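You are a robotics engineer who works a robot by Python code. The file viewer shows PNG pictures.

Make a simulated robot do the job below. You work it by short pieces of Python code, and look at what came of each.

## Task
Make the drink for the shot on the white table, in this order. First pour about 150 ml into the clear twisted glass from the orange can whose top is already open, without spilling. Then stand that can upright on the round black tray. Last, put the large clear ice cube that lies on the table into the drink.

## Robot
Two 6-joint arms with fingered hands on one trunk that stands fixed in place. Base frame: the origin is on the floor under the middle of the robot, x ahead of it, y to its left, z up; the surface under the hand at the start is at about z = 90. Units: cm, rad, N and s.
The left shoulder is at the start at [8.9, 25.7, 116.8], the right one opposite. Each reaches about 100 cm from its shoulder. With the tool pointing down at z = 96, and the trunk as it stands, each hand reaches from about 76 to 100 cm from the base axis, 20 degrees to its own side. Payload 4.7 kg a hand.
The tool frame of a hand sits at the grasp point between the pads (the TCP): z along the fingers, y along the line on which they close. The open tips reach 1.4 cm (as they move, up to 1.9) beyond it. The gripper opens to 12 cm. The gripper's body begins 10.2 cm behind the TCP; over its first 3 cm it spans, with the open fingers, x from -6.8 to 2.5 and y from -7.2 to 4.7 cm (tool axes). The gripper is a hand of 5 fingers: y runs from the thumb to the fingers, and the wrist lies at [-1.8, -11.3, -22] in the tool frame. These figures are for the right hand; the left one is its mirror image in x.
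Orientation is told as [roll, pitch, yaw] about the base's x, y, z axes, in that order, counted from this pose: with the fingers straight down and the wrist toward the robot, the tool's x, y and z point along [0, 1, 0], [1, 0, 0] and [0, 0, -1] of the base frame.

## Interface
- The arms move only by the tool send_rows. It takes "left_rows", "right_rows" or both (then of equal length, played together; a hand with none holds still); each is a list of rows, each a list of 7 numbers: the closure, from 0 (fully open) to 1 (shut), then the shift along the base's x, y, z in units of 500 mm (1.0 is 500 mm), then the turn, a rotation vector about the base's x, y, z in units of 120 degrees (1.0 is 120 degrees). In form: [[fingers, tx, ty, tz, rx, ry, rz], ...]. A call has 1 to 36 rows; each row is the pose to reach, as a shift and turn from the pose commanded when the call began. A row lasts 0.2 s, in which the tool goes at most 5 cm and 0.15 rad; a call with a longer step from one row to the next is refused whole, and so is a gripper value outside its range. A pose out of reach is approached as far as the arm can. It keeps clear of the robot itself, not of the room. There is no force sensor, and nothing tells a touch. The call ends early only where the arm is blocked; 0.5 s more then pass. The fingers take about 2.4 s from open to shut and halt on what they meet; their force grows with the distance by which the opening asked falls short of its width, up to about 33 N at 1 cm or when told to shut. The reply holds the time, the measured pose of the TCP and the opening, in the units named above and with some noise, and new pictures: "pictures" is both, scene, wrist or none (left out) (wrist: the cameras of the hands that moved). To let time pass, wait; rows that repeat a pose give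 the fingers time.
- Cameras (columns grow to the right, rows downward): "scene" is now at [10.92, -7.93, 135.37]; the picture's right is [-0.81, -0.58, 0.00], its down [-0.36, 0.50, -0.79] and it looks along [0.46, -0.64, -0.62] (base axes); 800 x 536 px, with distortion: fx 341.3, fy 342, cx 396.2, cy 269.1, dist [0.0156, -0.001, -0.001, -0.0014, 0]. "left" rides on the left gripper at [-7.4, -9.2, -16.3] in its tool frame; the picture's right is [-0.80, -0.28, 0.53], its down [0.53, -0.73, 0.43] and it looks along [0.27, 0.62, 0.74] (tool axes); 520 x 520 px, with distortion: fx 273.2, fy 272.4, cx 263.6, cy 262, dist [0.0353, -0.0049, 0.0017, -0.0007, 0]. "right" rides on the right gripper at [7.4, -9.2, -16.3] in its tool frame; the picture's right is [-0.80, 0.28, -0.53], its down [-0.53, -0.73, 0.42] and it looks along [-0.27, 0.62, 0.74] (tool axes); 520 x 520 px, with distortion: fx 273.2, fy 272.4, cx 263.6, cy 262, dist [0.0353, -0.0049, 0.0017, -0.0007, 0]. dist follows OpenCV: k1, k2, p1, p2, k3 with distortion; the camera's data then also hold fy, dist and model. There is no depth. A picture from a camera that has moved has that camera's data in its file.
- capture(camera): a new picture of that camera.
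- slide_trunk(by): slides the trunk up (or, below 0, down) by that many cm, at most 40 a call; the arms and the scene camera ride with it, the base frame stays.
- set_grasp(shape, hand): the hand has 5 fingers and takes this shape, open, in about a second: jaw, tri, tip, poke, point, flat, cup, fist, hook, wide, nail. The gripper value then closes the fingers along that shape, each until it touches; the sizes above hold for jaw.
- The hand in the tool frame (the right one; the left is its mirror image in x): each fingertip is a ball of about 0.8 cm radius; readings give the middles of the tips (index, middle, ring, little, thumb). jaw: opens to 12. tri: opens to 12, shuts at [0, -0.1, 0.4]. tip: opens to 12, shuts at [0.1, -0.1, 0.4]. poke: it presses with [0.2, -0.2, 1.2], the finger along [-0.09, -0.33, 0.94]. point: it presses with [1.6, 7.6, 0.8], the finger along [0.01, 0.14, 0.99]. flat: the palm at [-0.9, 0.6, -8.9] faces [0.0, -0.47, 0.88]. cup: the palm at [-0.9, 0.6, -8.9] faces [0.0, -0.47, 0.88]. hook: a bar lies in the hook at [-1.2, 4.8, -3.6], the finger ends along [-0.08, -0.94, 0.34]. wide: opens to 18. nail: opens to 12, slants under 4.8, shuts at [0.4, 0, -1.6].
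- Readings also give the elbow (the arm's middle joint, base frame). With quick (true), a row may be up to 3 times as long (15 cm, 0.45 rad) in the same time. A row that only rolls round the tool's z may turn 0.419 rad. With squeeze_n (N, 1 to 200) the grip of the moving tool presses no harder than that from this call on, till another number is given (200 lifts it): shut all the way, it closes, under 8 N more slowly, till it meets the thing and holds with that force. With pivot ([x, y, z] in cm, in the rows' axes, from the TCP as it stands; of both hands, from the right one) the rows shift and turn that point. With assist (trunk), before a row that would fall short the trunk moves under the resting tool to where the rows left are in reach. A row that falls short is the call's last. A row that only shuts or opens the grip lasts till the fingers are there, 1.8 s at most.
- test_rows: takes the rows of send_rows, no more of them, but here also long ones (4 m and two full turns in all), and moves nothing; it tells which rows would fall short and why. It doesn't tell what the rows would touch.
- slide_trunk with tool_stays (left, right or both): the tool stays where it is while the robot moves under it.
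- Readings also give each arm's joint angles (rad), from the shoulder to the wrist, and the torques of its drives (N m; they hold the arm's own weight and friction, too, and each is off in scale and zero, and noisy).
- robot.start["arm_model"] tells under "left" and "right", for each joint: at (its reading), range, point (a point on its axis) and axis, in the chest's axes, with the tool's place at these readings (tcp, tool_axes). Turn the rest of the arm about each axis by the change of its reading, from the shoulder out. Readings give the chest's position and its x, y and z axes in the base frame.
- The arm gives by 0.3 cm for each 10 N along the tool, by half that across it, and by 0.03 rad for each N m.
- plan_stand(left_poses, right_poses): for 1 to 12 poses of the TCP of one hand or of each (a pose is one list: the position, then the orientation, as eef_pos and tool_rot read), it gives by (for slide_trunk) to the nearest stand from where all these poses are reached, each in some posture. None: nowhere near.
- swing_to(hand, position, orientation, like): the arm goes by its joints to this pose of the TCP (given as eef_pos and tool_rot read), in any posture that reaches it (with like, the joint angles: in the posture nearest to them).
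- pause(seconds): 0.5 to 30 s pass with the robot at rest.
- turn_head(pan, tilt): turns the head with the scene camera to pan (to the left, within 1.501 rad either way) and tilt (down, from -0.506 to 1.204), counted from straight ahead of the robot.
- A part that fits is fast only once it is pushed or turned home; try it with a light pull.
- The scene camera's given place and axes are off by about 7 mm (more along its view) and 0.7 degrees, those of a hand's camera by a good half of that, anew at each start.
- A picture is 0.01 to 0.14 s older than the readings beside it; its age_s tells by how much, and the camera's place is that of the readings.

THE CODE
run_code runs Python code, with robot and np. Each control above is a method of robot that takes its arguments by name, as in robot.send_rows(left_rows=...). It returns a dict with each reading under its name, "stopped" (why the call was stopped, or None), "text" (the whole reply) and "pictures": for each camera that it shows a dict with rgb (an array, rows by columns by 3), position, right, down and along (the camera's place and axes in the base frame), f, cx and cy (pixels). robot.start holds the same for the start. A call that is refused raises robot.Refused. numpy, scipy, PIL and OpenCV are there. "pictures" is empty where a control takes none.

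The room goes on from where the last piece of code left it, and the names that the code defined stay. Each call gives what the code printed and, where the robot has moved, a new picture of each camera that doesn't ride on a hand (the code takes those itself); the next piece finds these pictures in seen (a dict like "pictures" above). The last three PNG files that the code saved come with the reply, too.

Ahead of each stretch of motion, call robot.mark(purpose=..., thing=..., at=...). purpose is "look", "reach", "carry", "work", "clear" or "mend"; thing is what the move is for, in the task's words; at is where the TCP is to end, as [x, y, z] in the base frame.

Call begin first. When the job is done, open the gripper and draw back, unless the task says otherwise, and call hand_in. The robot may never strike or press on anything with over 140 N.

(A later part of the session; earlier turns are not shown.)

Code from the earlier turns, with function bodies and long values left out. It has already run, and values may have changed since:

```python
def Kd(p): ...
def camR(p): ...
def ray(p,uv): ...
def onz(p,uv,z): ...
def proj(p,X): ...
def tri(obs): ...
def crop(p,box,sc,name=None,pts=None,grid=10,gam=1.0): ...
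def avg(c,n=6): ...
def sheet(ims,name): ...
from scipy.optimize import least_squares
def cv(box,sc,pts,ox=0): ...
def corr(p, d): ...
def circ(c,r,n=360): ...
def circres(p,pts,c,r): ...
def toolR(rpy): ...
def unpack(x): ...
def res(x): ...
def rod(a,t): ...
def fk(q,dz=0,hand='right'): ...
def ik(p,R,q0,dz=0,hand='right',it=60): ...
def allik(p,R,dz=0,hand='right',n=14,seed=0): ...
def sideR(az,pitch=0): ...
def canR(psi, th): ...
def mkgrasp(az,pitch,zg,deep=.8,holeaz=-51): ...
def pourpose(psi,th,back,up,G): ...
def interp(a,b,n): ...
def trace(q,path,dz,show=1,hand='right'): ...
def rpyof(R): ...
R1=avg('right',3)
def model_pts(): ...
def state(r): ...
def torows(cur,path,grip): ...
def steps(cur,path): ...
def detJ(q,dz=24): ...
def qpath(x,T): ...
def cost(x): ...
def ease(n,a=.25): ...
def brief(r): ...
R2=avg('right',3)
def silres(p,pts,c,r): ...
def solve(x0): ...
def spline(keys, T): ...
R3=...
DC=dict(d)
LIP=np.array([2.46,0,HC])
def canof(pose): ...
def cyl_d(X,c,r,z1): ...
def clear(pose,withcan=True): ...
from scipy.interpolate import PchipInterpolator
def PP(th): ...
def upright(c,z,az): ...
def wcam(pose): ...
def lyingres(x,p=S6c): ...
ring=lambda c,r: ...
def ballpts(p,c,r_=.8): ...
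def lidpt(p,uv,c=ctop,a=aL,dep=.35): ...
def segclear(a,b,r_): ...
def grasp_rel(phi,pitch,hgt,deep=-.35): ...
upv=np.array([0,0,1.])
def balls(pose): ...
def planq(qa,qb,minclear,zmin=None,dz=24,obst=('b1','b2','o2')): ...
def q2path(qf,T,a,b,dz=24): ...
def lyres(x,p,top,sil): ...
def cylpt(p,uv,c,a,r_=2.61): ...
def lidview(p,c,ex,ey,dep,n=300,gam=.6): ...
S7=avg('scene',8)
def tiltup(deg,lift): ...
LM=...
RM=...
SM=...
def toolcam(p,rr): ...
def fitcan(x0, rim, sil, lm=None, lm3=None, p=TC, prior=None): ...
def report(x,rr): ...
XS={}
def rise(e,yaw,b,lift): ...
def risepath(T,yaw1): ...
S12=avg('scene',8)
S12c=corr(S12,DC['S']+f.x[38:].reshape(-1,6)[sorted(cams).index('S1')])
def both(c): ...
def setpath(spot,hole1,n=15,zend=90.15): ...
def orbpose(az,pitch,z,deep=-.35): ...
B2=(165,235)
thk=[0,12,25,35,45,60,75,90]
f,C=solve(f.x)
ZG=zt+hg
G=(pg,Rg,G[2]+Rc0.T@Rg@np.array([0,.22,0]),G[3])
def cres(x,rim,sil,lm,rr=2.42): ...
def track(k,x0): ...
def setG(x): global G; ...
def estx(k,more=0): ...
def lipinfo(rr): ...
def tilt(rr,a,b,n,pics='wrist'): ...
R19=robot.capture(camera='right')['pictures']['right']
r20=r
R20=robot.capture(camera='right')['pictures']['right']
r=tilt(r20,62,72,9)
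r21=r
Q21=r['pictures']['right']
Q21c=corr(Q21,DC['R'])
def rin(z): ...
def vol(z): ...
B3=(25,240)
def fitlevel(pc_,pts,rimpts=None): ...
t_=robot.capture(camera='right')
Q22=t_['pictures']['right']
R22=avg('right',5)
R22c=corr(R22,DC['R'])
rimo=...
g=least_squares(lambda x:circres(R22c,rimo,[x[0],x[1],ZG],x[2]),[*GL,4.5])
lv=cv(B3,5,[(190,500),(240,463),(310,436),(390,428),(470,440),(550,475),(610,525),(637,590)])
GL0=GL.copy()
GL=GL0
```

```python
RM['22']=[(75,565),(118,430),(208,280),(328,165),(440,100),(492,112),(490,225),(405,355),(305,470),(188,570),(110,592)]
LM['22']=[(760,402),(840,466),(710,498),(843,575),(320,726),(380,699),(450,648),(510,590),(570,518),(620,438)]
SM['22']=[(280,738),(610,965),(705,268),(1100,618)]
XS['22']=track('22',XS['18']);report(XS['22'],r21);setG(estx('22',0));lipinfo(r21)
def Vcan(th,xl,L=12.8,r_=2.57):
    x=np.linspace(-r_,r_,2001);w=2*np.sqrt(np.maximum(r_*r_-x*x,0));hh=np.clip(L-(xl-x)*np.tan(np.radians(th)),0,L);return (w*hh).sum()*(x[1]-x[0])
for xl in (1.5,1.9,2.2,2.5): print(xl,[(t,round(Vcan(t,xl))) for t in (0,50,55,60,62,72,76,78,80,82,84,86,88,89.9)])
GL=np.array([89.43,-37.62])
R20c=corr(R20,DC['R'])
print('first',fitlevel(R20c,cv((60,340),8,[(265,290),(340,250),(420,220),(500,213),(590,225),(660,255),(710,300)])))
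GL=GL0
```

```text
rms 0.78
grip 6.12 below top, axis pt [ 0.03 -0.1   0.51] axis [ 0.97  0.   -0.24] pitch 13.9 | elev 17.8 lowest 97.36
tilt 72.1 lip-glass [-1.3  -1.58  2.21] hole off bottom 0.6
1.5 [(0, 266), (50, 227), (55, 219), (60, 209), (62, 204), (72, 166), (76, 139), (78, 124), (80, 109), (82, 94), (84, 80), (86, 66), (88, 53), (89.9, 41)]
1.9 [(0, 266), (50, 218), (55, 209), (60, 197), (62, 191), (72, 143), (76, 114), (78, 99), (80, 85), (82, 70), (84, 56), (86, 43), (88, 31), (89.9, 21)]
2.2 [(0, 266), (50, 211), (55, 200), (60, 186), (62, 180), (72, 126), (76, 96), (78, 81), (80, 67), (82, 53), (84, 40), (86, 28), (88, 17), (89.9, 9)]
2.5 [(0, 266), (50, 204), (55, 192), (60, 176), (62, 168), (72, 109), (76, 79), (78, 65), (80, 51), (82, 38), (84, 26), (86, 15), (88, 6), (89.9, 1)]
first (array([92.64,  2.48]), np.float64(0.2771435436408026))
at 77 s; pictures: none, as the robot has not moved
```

```python
r=tilt(r21,72.1,82.5,16);brief(r);r23=r;lipinfo(r)
Q23=r['pictures']['right']
r=robot.pause(seconds=1.5);r24=r
Q24=robot.capture(camera='right')['pictures']['right']
sheet([crop(p_,(10,215,230,435),4,grid=20,gam=.9) for p_ in (Q23,Q24)],'b.png')
```

```text
worst [0.07 0.01] b1 5.5 b2 19.4 o2 6.3 gl 1.3 ice 6.2 tab 9.2
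t 80.8 stopped None 
 pos [84.3, -44.61, 103.13] rot [-0.099, -0.551, -0.707] w 3.88 
 q [0.649, 0.248, 0.0, 1.34, -0.663, -1.187, 0.84] 
 tau [31.44, 10.0, -0.94, 11.08, -1.74, 0.98, 0.22] elb [36.81, -33.63, 106.65] chest [0.79, -0.23, 137.47] 
 tips [[0.95, 2.63, 0.4], [-1.09, 2.65, 0.44], [-2.95, -0.57, -7.8], [-4.38, -0.69, -8.37], [-0.06, -3.23, 0.3]]
["right joints allow a turn about the tool's z of: [1.396, -2.618]"]
tilt 82.7 lip-glass [-1.25 -1.8   1.73] hole off bottom -0.1
at 83 s; pictures: scene, b.png
```

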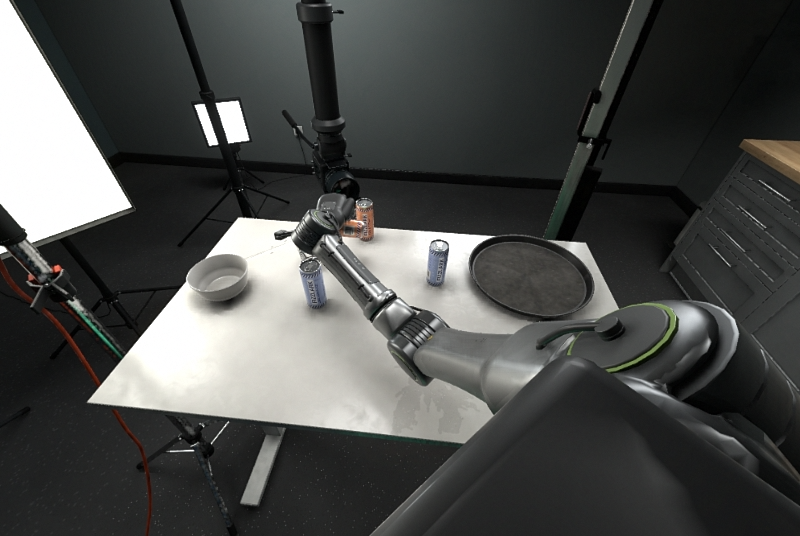

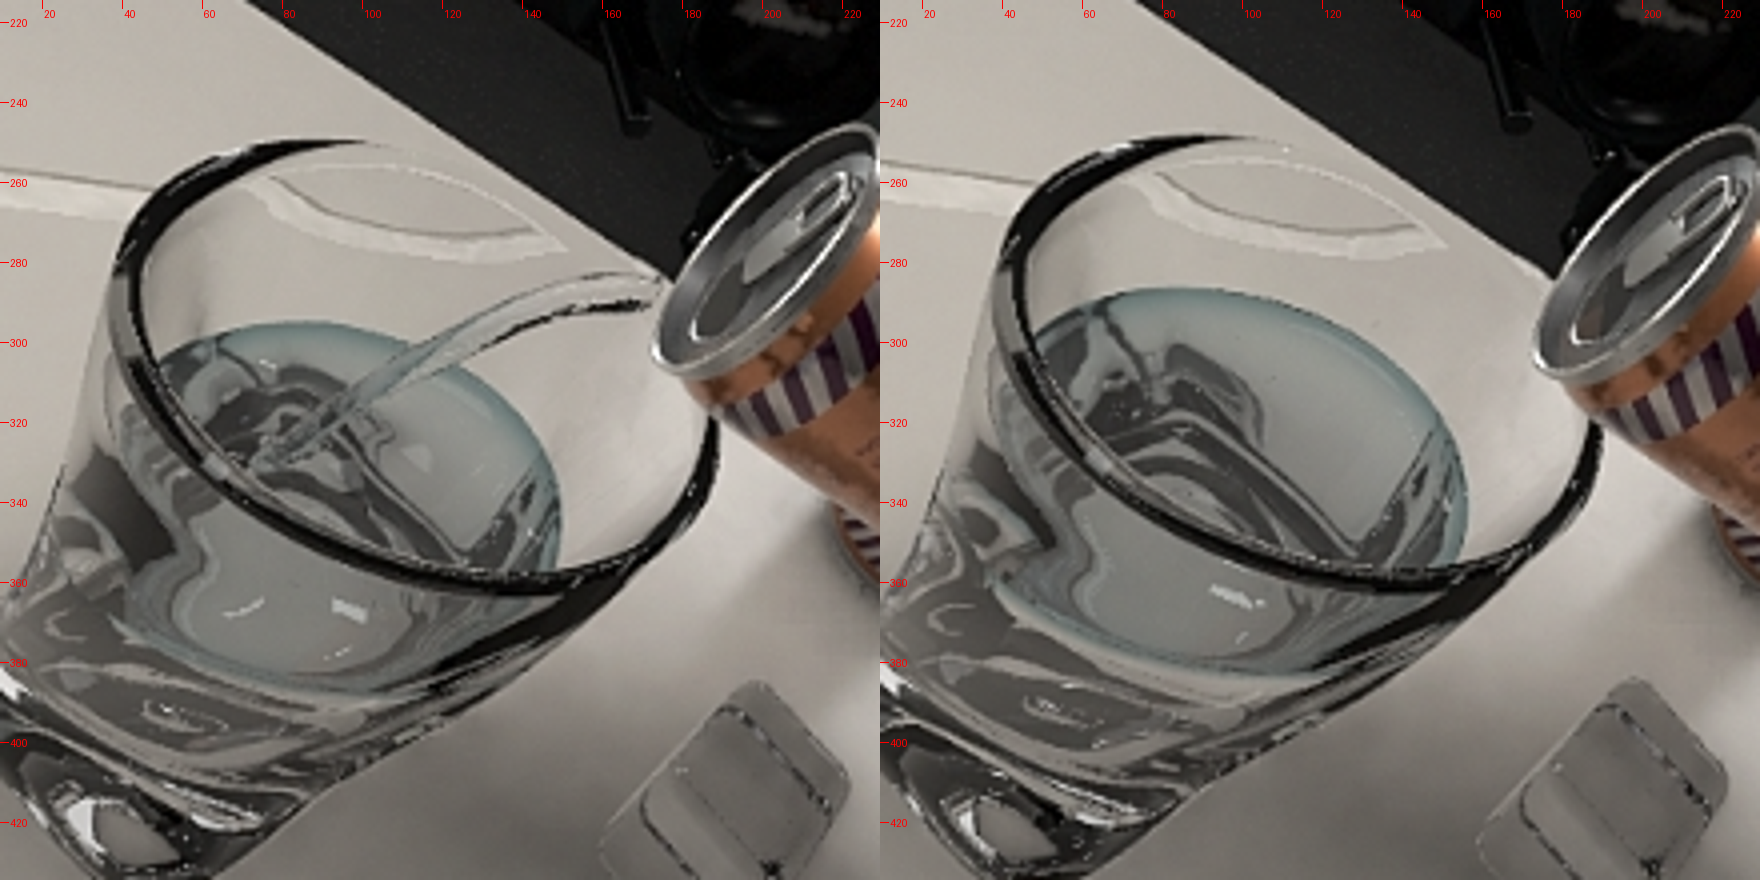

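```python
R24=avg('right',5);R24c=corr(R24,DC['R']);B4=(10,215)
rimo=cv(B4,4,[(998,262),(1040,185),(1120,145),(1210,133),(1603,430),(1570,515),(1460,590),(1340,580),(1200,540),(1090,470),(1015,370)],880)
g=least_squares(lambda x:circres(R24c,rimo,[x[0],x[1],ZG],x[2]),[*GL,4.5]);print('rim',g.x,np.abs(g.fun).max())
lv=cv(B4,4,[(1038,335),(1100,298),(1180,287),(1260,298),(1340,330),(1410,385),(1455,450),(1469,505),(1460,550)],880)
print(fitlevel(R24c,lv));GL=g.x[:2].copy();L24=fitlevel(R24c,lv);print(L24)
print('flow',fitlevel(corr(Q23,DC['R']),cv(B4,4,[(160,365),(220,330),(290,321),(370,333),(490,390),(540,445),(562,510),(558,560)])));GL=GL0
def volc(z,zf,r1,z1,sl=.245):
    zz=np.linspace(zf,z,400);return (np.pi*(r1+sl*(zz-z1))**2).mean()*(z-zf)
for zf in (91.6,91.9,92.2): print(zf,volc(94.62,zf,3.16,94.62),volc(L24[0][0],zf,L24[0][1],L24[0][0]))
crop(R24,(10,215,230,435),5,'b.png',grid=20,gam=.9,pts=lv)
crop(R24,(165,235,305,365),8,'a.png',gam=.7,pts=cv(B2,8,RM['22']+LM['22']))
```

```text
rim [ 89.47 -37.58   4.52] 1.7127236776103745
(array([96.26,  3.71]), np.float64(2.2070736184215223))
(array([96.35,  3.65]), np.float64(0.7770196145868855))
flow (array([95.75,  3.46]), np.float64(1.2694353227141697))
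91.6 74.29015446926626 142.09023387356555
91.9 68.60024424967271 136.09957392299313
92.2 62.56497581972181 129.75477478680583
at 83 s; pictures: b.png, a.png
```

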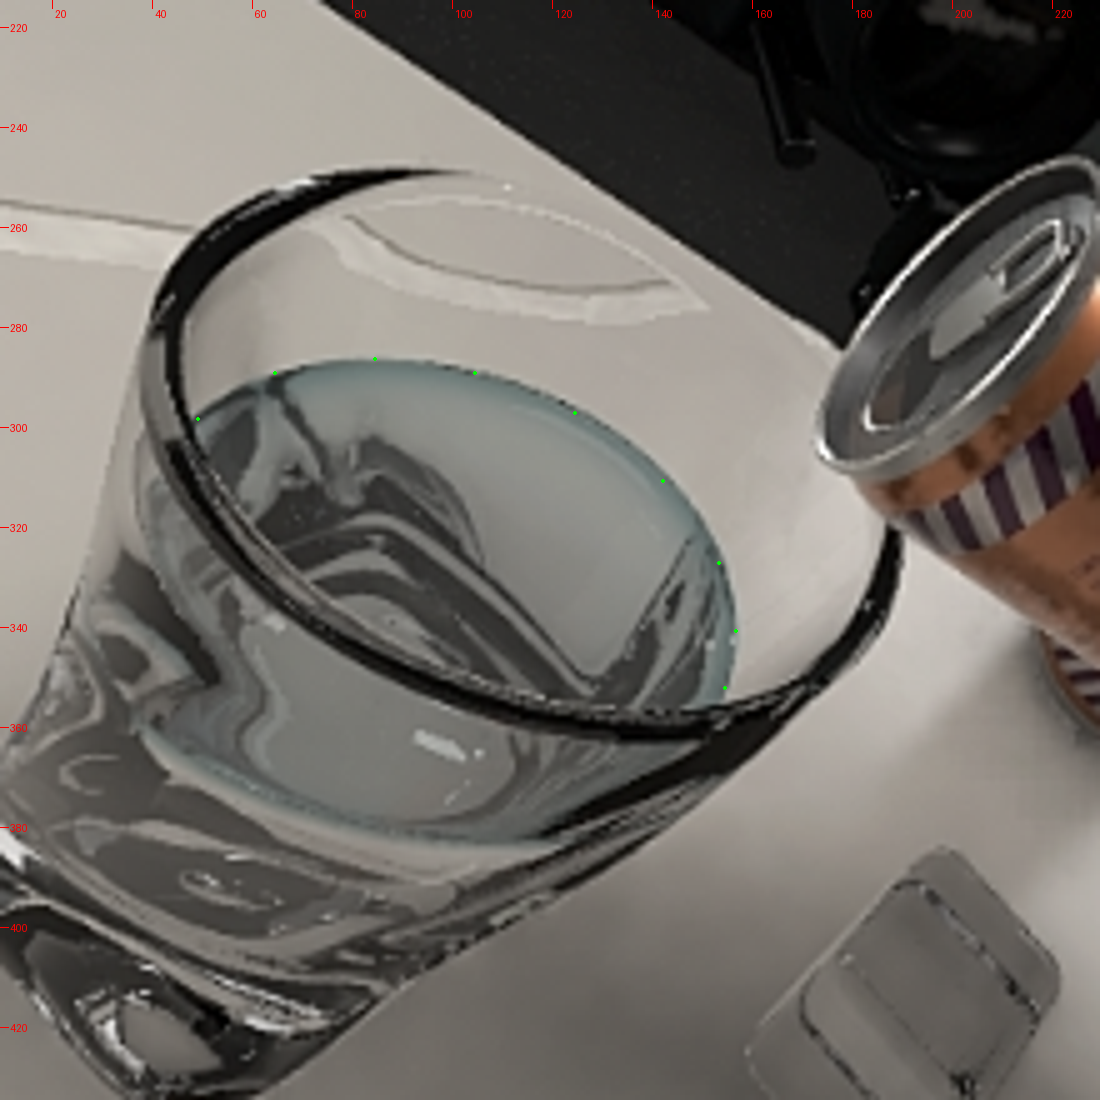

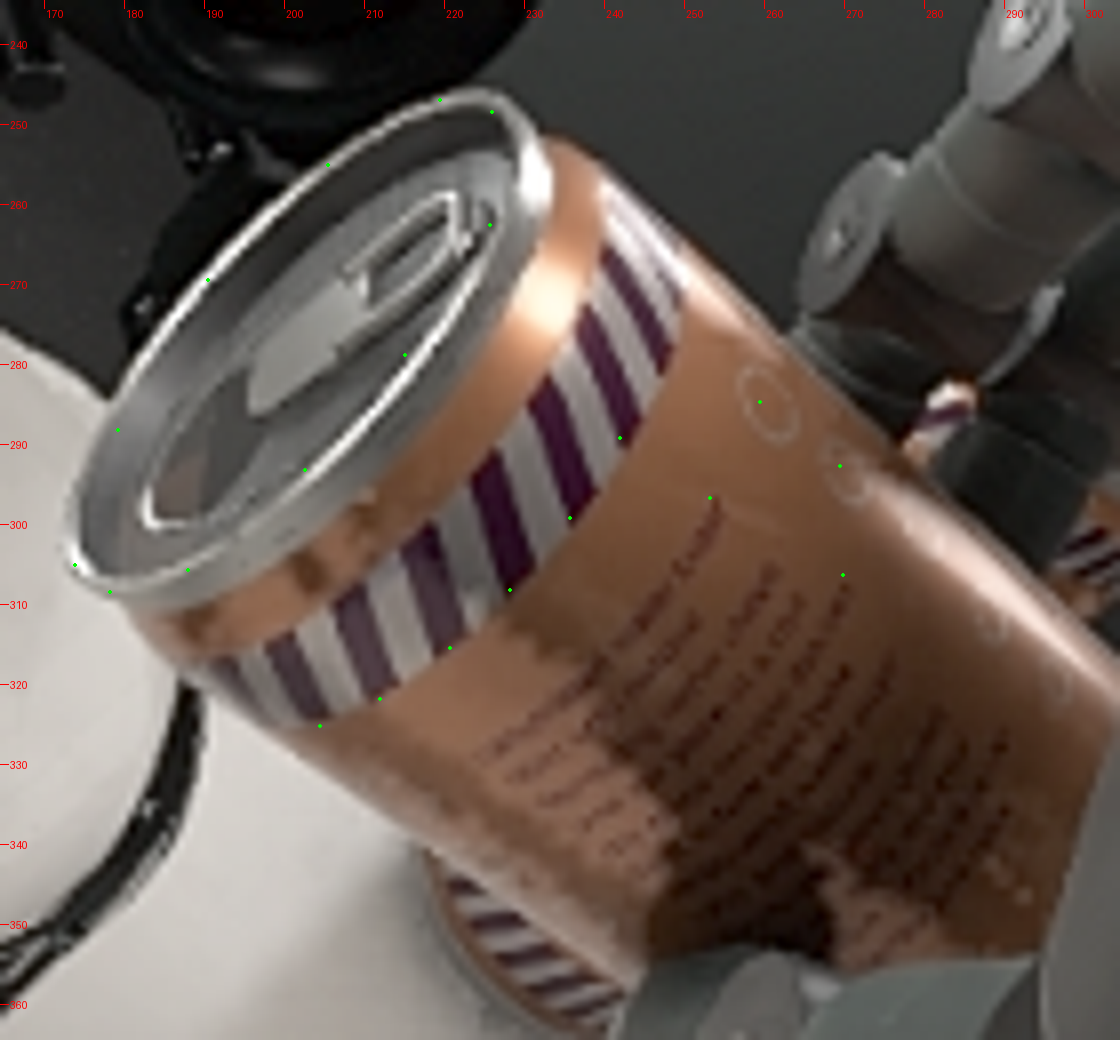

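```python
cur=state(r24);pc,Rc=canof(cur);lip=pc+Rc@LIP;axp=np.cross(upv,Rc[:,2]);axp/=np.linalg.norm(axp)
def about(deg):
    E=rod(axp,np.radians(deg));return (lip+E@(cur[0]-lip),E@cur[1])
path=[about(a) for a in (.6,1.2,1.7,1.7,1.7,1.7)]
r=robot.send_rows(right_rows=torows(cur,path,1),pictures='wrist');brief(r);lipinfo(r);r25=r
Q25=r['pictures']['right'];Q26=robot.capture(camera='right')['pictures']['right']
sheet([crop(p_,(10,215,230,435),4,grid=20,gam=.9) for p_ in (Q25,Q26)],'b.png')
```

```text
t 83.9 stopped None 
 pos [84.34, -44.57, 103.29] rot [-0.132, -0.557, -0.69] w 3.82 
 q [0.656, 0.241, 0.0, 1.333, -0.684, -1.19, 0.822] 
 tau [30.6, 9.45, -0.84, 10.61, -1.59, 1.06, 0.27] elb [36.89, -33.63, 106.86] chest [0.78, -0.23, 137.47] 
 tips [[0.95, 2.63, 0.4], [-1.09, 2.65, 0.44], [-2.95, -0.57, -7.8], [-4.38, -0.69, -8.37], [-0.06, -3.23, 0.3]]
["right joints allow a turn about the tool's z of: [1.396, -2.618]"]
tilt 84.3 lip-glass [-1.23 -1.82  1.71] hole off bottom 0.1
at 84 s; pictures: scene, b.png
```

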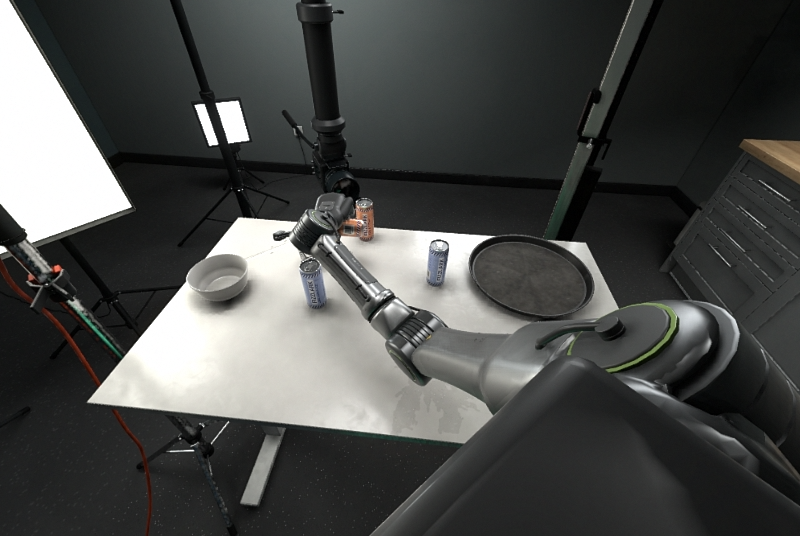

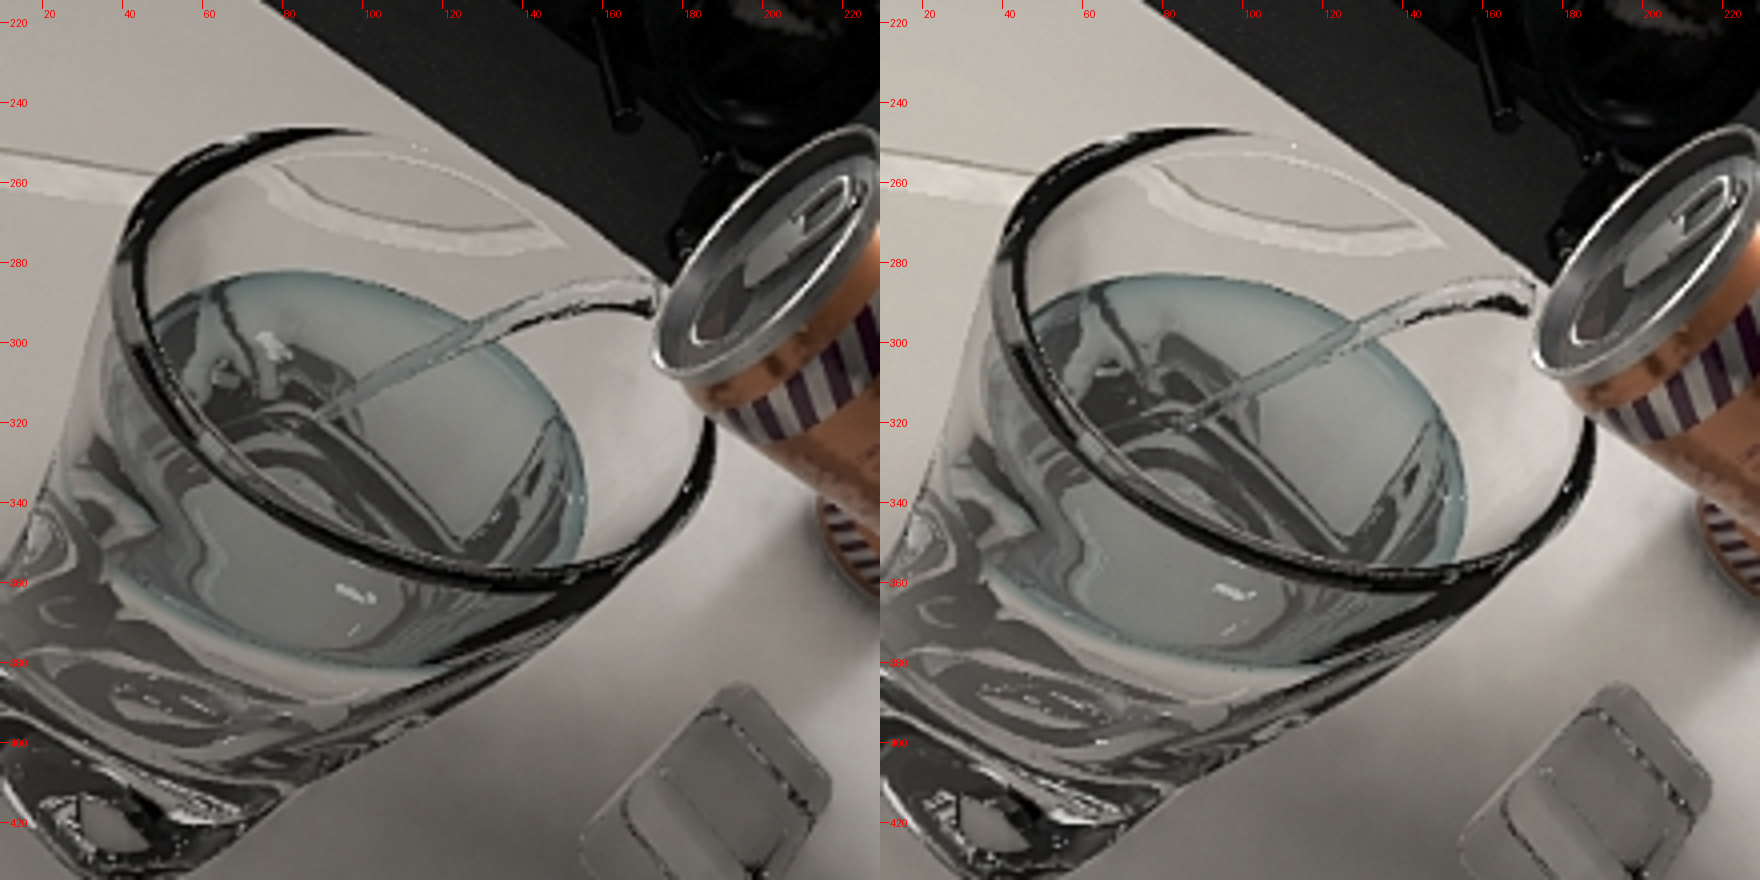

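```python
R27=avg('right',4);R27c=corr(R27,DC['R'])
crop(R27,(10,215,230,435),5,'a.png',grid=20,gam=.9)
crop(S7,(455,222,605,330),9,'b.png',gam=.6)
crop(R2,(175,265,330,455),6,'c.png',gam=.6)
```

```text
at 85 s; pictures: a.png, b.png, c.png
```

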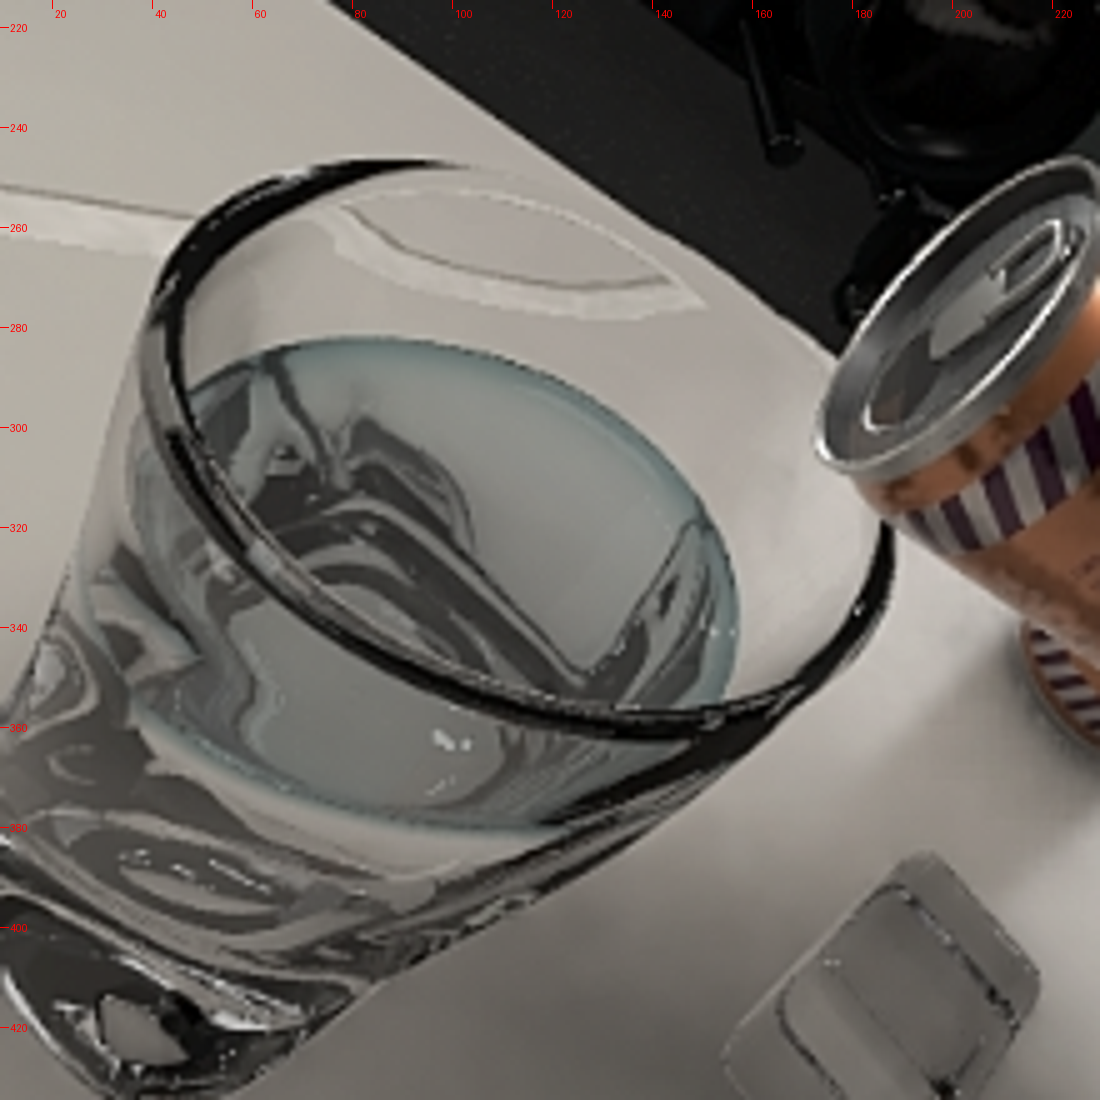

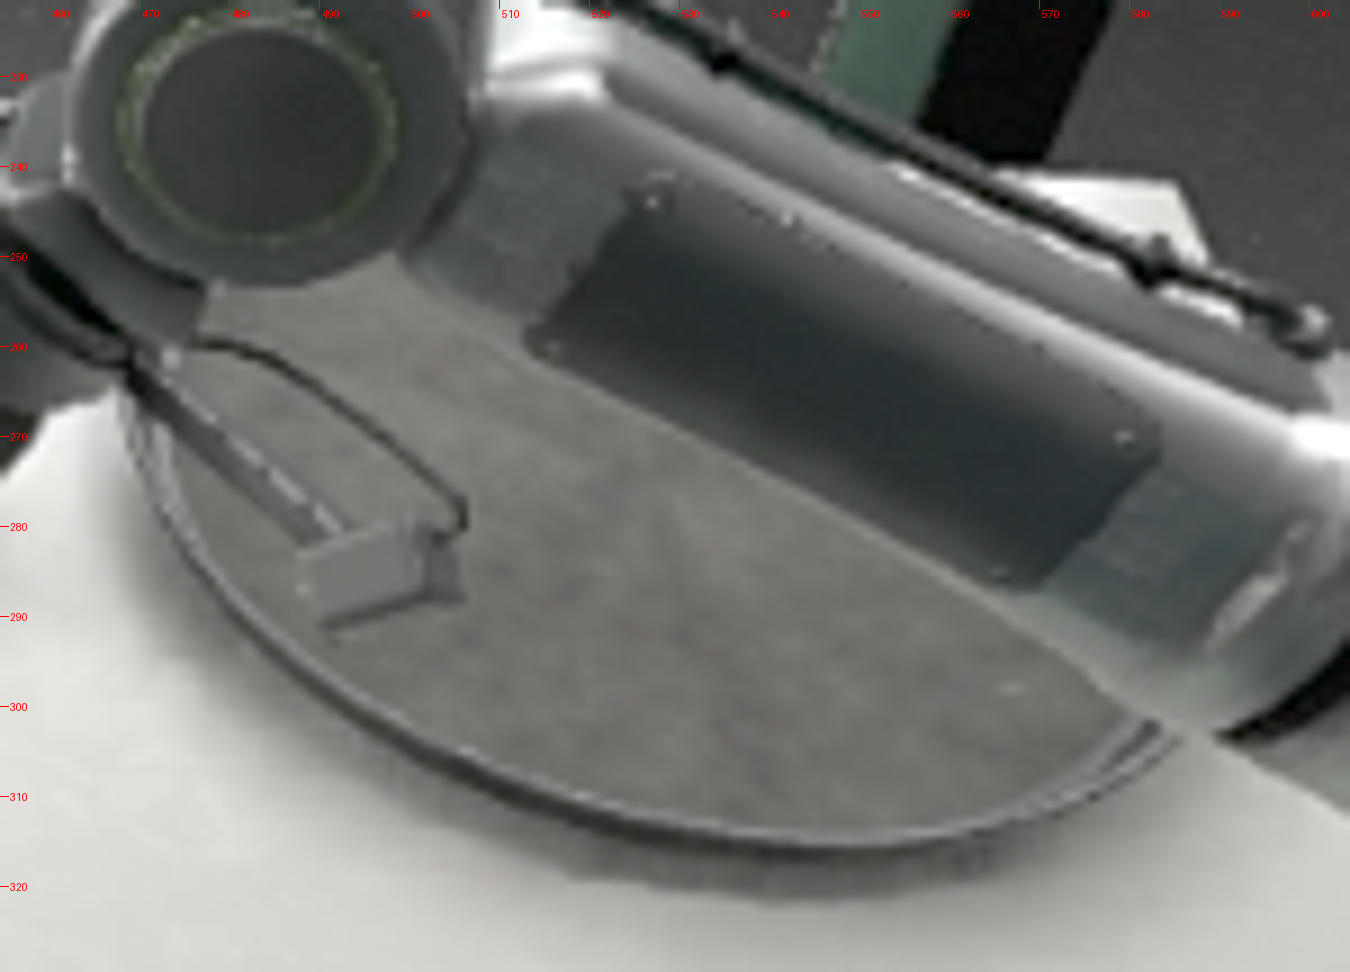

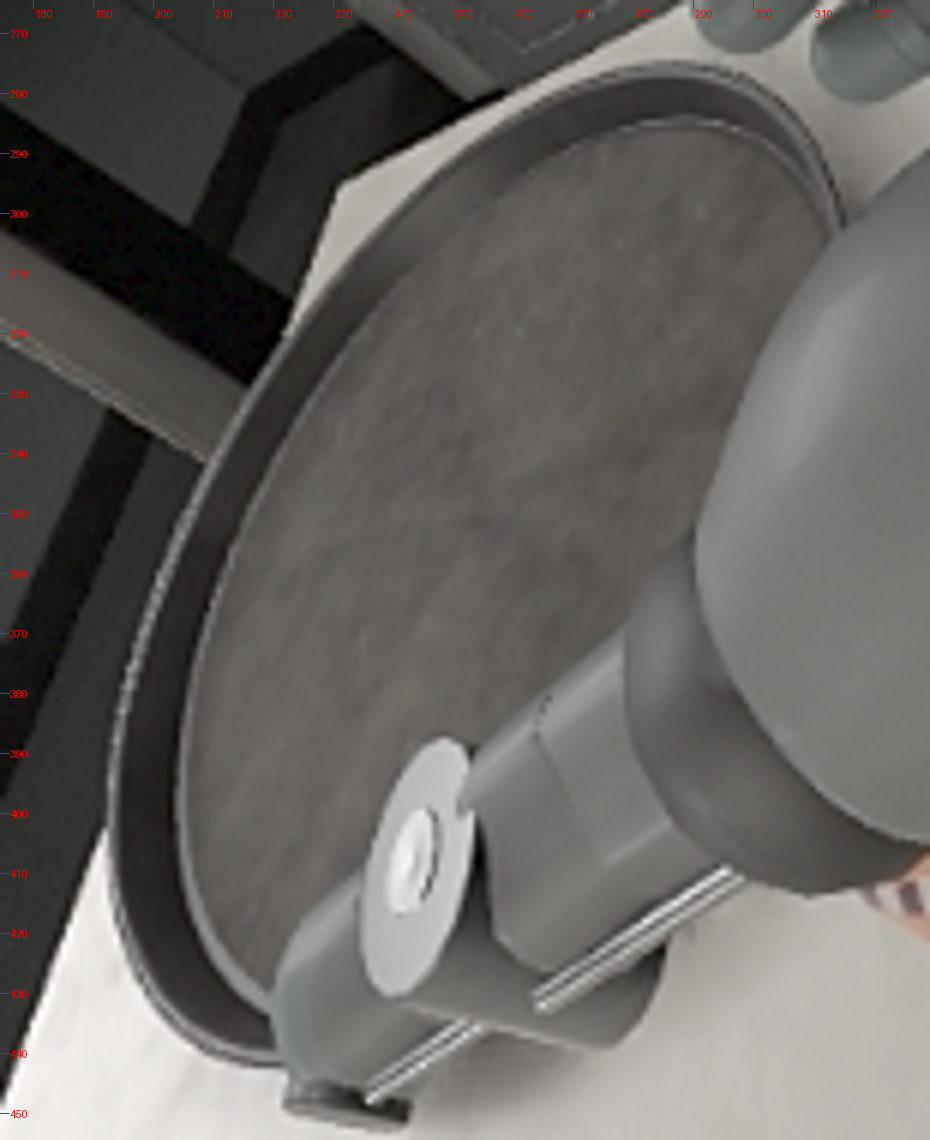

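```python
GL=np.array([89.47,-37.58])
L27=fitlevel(R27c,cv(B4,5,[(195,392),(280,348),(370,337),(470,350),(570,390),(660,460),(720,540),(740,620),(725,700)]));print(L27,[volc(L27[0][0],zf,L27[0][1],L27[0][0]) for zf in (91.6,91.9)]);GL=GL0
crop(S12,(455,222,605,330),9,'b.png',gam=.6)
crop(R1,(180,355,320,520),7,'c.png',gam=.6)
crop(R3,(145,225,295,425),6,'a.png',gam=.6)
```

```text
(array([96.68,  3.7 ]), np.float64(2.679401786650988)) [np.float64(153.53737913387454), np.float64(147.67747625248333)]
at 85 s; pictures: b.png, c.png, a.png
```

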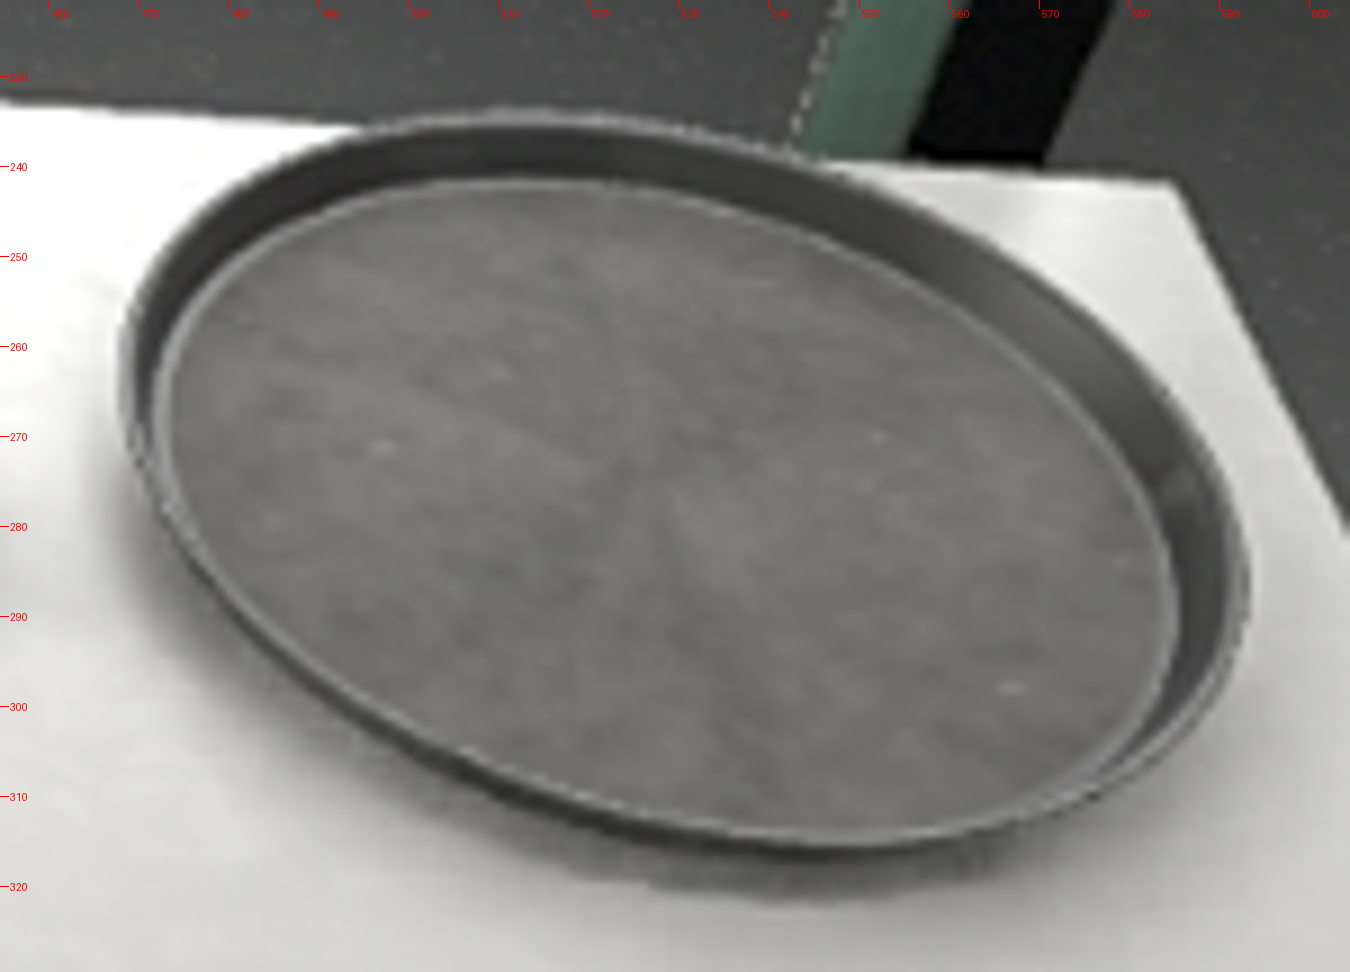

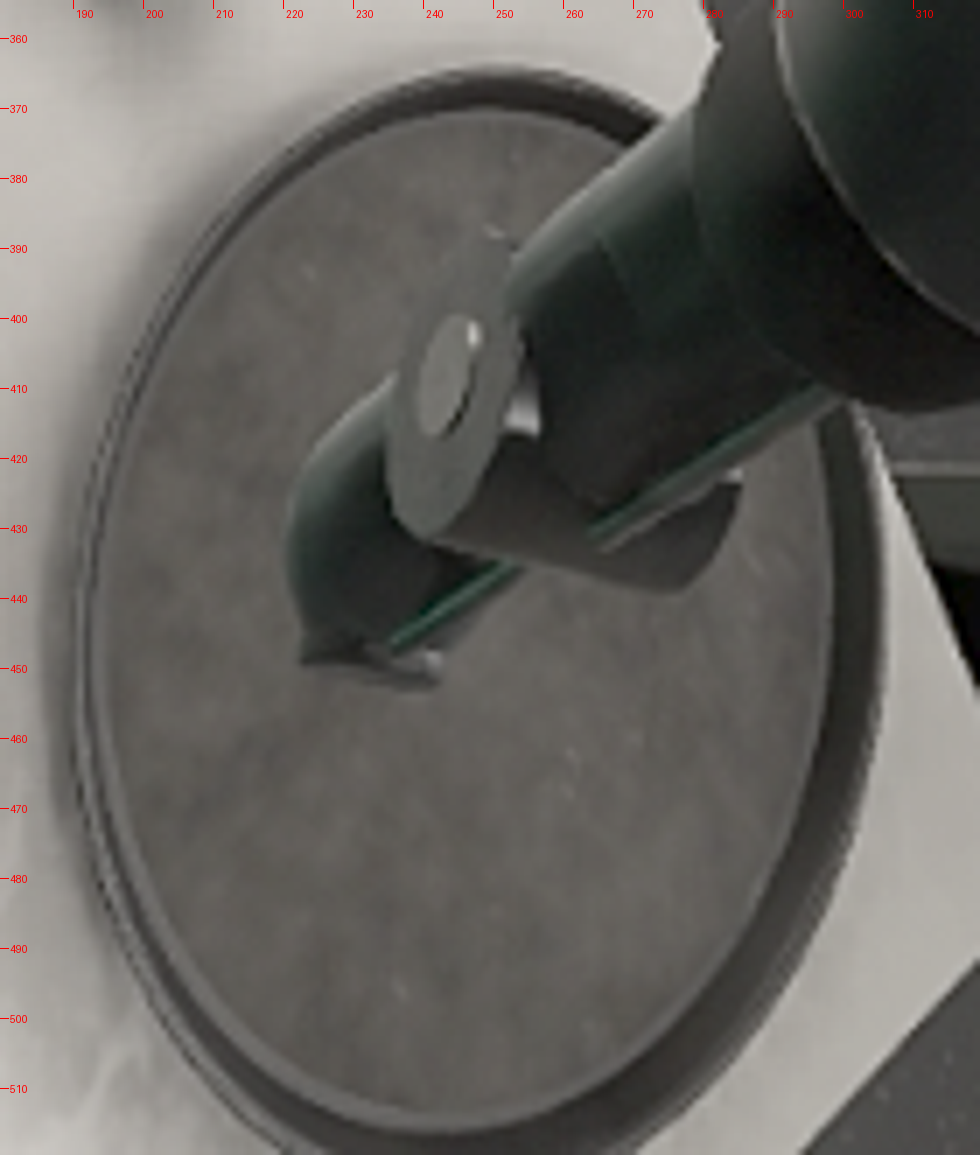

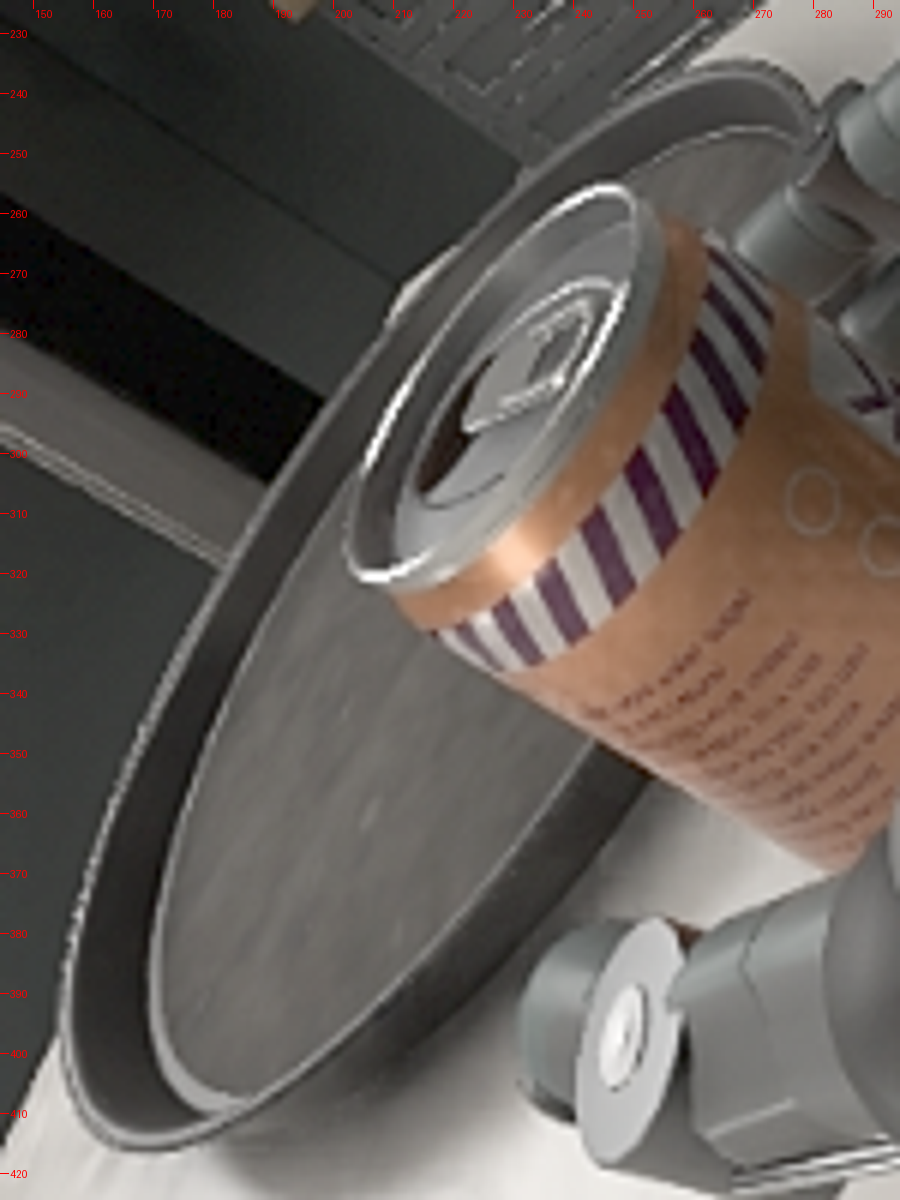

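```python
tr_rim=[(S12c,cv((455,222),9,[(125,370),(240,190),(520,115),(850,175),(1120,350),(1240,590),(1100,785),(850,838),(520,775),(240,605)])),
(C['R1'],cv((180,355),7,[(500,70),(280,150),(130,380),(83,680),(140,960),(880,620),(830,900)])),
(C['R2'],cv((175,265),6,[(670,68),(450,150),(250,390),(140,650),(112,830),(190,1040),(800,140)])),
(C['R3'],cv((145,225),6,[(730,65),(560,150),(290,460),(120,810),(63,1030),(140,1143),(330,1035),(560,785)]))]
tr_fl=[(S12c,cv((455,222),9,[(153,410),(260,240),(520,178),(830,240),(1080,415),(1180,600),(1130,735)])),
(C['R1'],cv((180,355),7,[(490,107),(280,190),(140,410),(97,680),(170,970),(440,1133),(730,960),(833,620)])),
(C['R2'],cv((175,265),6,[(690,119),(500,195),(290,385),(195,620),(176,800),(220,970),(800,190)])),
(C['R3'],cv((145,225),6,[(750,127),(650,157),(280,570),(180,810),(150,990),(190,1100)]))]
g=least_squares(lambda x:sum([circres(p_,pts,[x[0],x[1],x[2]],x[3]) for p_,pts in tr_rim]+[circres(p_,pts,[x[0],x[1],x[4]],x[5]) for p_,pts in tr_fl],[]),[44.8,-84.2,92.3,17.4,90.4,16]);print(g.x,np.sqrt(np.mean(g.fun**2)))
TR=g.x.copy()
RM['24']=[(70,555),(115,410),(208,272),(330,157),(450,95),(505,110),(502,225),(415,355),(312,465),(192,565),(110,585)]
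LM['24']=[(768,404),(848,470),(718,500),(850,578),(322,722),(384,697),(455,646),(517,589),(580,519),(630,440)]
SM['24']=[(280,735),(610,965),(712,268),(1100,615)]
XS['24']=track('24',XS['22']);report(XS['24'],r25)
cur=state(r25);setG(estx('24',0));lipinfo(r25)
TP=np.array([44.,-81.5])
def leanback(c,z,az,th):
    Rc=canR(az,th);return (np.r_[c,z]+Rc@G[2],Rc@G[3])
keys=[cur,PP(68),(PP(48)[0]+[-1.2,-.5,1.5],PP(48)[1]),leanback([74,-46],97.5,52,20),upright([62,-45.5],96.5,40),upright([50,-51],95.5,18),upright([45,-64],95,-3),upright(TP+[0,5],94.3,-12),upright(TP,92.3,-14)]
path=spline(keys,ease(34,.18));print(steps(cur,path).max(0))
qs=trace(np.array(r25['right_joint angles']),path,24,0)
for pp,q in list(zip(path,qs))[1::2]: print(pp[0],q,clear(pp),np.round(segclear(*fk(q,24)[2][[3,5]],5.5),1))
print(robot.test_rows(right_rows=torows(cur,path,1))['text'])
```

```text
[ 44.76 -84.18  92.26  17.26  90.48  16.03] 0.8623779055660755
rms 0.77
grip 6.18 below top, axis pt [ 0.02 -0.13  0.48] axis [ 0.96  0.01 -0.26] pitch 15.3 | elev 6.7 lowest 99.46
tilt 83.2 lip-glass [-1.25 -1.69  1.86] hole off bottom 0.7
[3.58 0.11]
[ 84.33 -44.61 102.86] [ 0.65  0.25  0.    1.31 -0.65 -1.17  0.88] b1 5.5 b2 19.4 o2 6.2 gl 1.2 ice 5.6 tab 8.6 [ 7.3 11.4]
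[ 84.25 -44.7  102.27] [ 0.63  0.27  0.    1.34 -0.58 -1.15  0.97] b1 5.5 b2 19.4 o2 6.3 gl 1.0 ice 4.3 tab 7.3 [ 7.3 10.9]
[ 84.01 -44.85 102.35] [ 0.59  0.31  0.    1.4  -0.47 -1.11  1.09] b1 6.2 b2 18.0 o2 6.4 gl 1.7 ice 3.3 tab 6.4 [ 8.1 10.3]
[ 83.4  -45.01 103.23] [ 0.54  0.36  0.    1.47 -0.36 -1.08  1.22] b1 7.1 b2 16.0 o2 6.9 gl 3.1 ice 3.2 tab 6.5 [9.8 9.6]
[ 81.88 -44.89 103.79] [ 0.47  0.39  0.    1.56 -0.27 -1.04  1.37] b1 7.0 b2 13.7 o2 7.7 gl 4.3 ice 3.2 tab 6.5 [11.6  8.6]
[ 78.56 -44.53 104.23] [ 0.37  0.42  0.    1.69 -0.21 -1.    1.55] b1 6.8 b2 10.6 o2 9.9 gl 6.5 ice 4.0 tab 6.7 [14.4  6.9]
[ 74.32 -44.38 104.36] [ 0.24  0.43  0.    1.81 -0.23 -0.95  1.75] b1 6.7 b2 7.6 o2 13.3 gl 9.8 ice 6.4 tab 6.8 [16.7  5.1]
[ 68.   -44.87 104.06] [ 0.08  0.4   0.    1.96 -0.35 -0.91  2.01] b1 9.5 b2 6.3 o2 18.8 gl 15.3 ice 11.3 tab 6.8 [19.4  3.2]
[ 61.19 -45.81 103.62] [-0.07  0.35  0.    2.08 -0.51 -0.92  2.23] b1 14.0 b2 5.2 o2 25.0 gl 21.7 ice 17.3 tab 6.7 [24.   4.2]
[ 54.59 -47.85 103.1 ] [-0.18  0.28  0.    2.18 -0.69 -1.02  2.32] b1 19.9 b2 7.0 o2 30.4 gl 28.5 ice 23.7 tab 6.1 [28.7  6.1]
[ 49.48 -51.13 102.64] [-0.23  0.25  0.    2.22 -0.84 -1.17  2.4 ] b1 25.3 b2 8.7 o2 34.7 gl 34.4 ice 29.2 tab 5.7 [30.8  7.1]
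[ 46.49 -56.45 102.39] [-0.23  0.33  0.    2.2  -0.89 -1.34  2.52] b1 30.1 b2 8.4 o2 37.3 gl 39.0 ice 33.3 tab 5.4 [29.   6.6]
[ 44.66 -63.14 102.18] [-0.21  0.48  0.    2.12 -0.83 -1.51  2.67] b1 33.6 b2 9.7 o2 39.4 gl 42.4 ice 37.3 tab 5.2 [25.1  6.3]
[ 43.91 -69.55 101.92] [-0.19  0.62  0.    2.01 -0.73 -1.59  2.8 ] b1 34.0 b2 10.9 o2 40.6 gl 45.7 ice 39.9 tab 5.0 [21.1  7.9]
[ 43.57 -75.58 101.52] [-0.18  0.74  0.    1.89 -0.62 -1.59  2.91] b1 35.5 b2 13.5 o2 42.1 gl 45.7 ice 41.8 tab 4.6 [17.8 10.2]
[ 43.57 -79.46 100.4 ] [-0.17  0.79  0.    1.78 -0.58 -1.54  2.98] b1 36.8 b2 15.2 o2 43.3 gl 46.0 ice 41.5 tab 3.5 [16.1  9.1]
[ 43.57 -81.31  99.44] [-0.16  0.8   0.    1.71 -0.57 -1.5   3.  ] b1 37.6 b2 15.0 o2 43.9 gl 46.3 ice 41.5 tab 2.5 [15.5  8.1]
every row is in reach
right fingertips at the last pose, as now bent (base frame): [[42.1, -83.6, 100.3], [41.7, -83.2, 98.3], [38.1, -75.0, 98.7], [37.6, -74.2, 97.5], [46.1, -79.2, 99.4]]
at 85 s; pictures: scene
```

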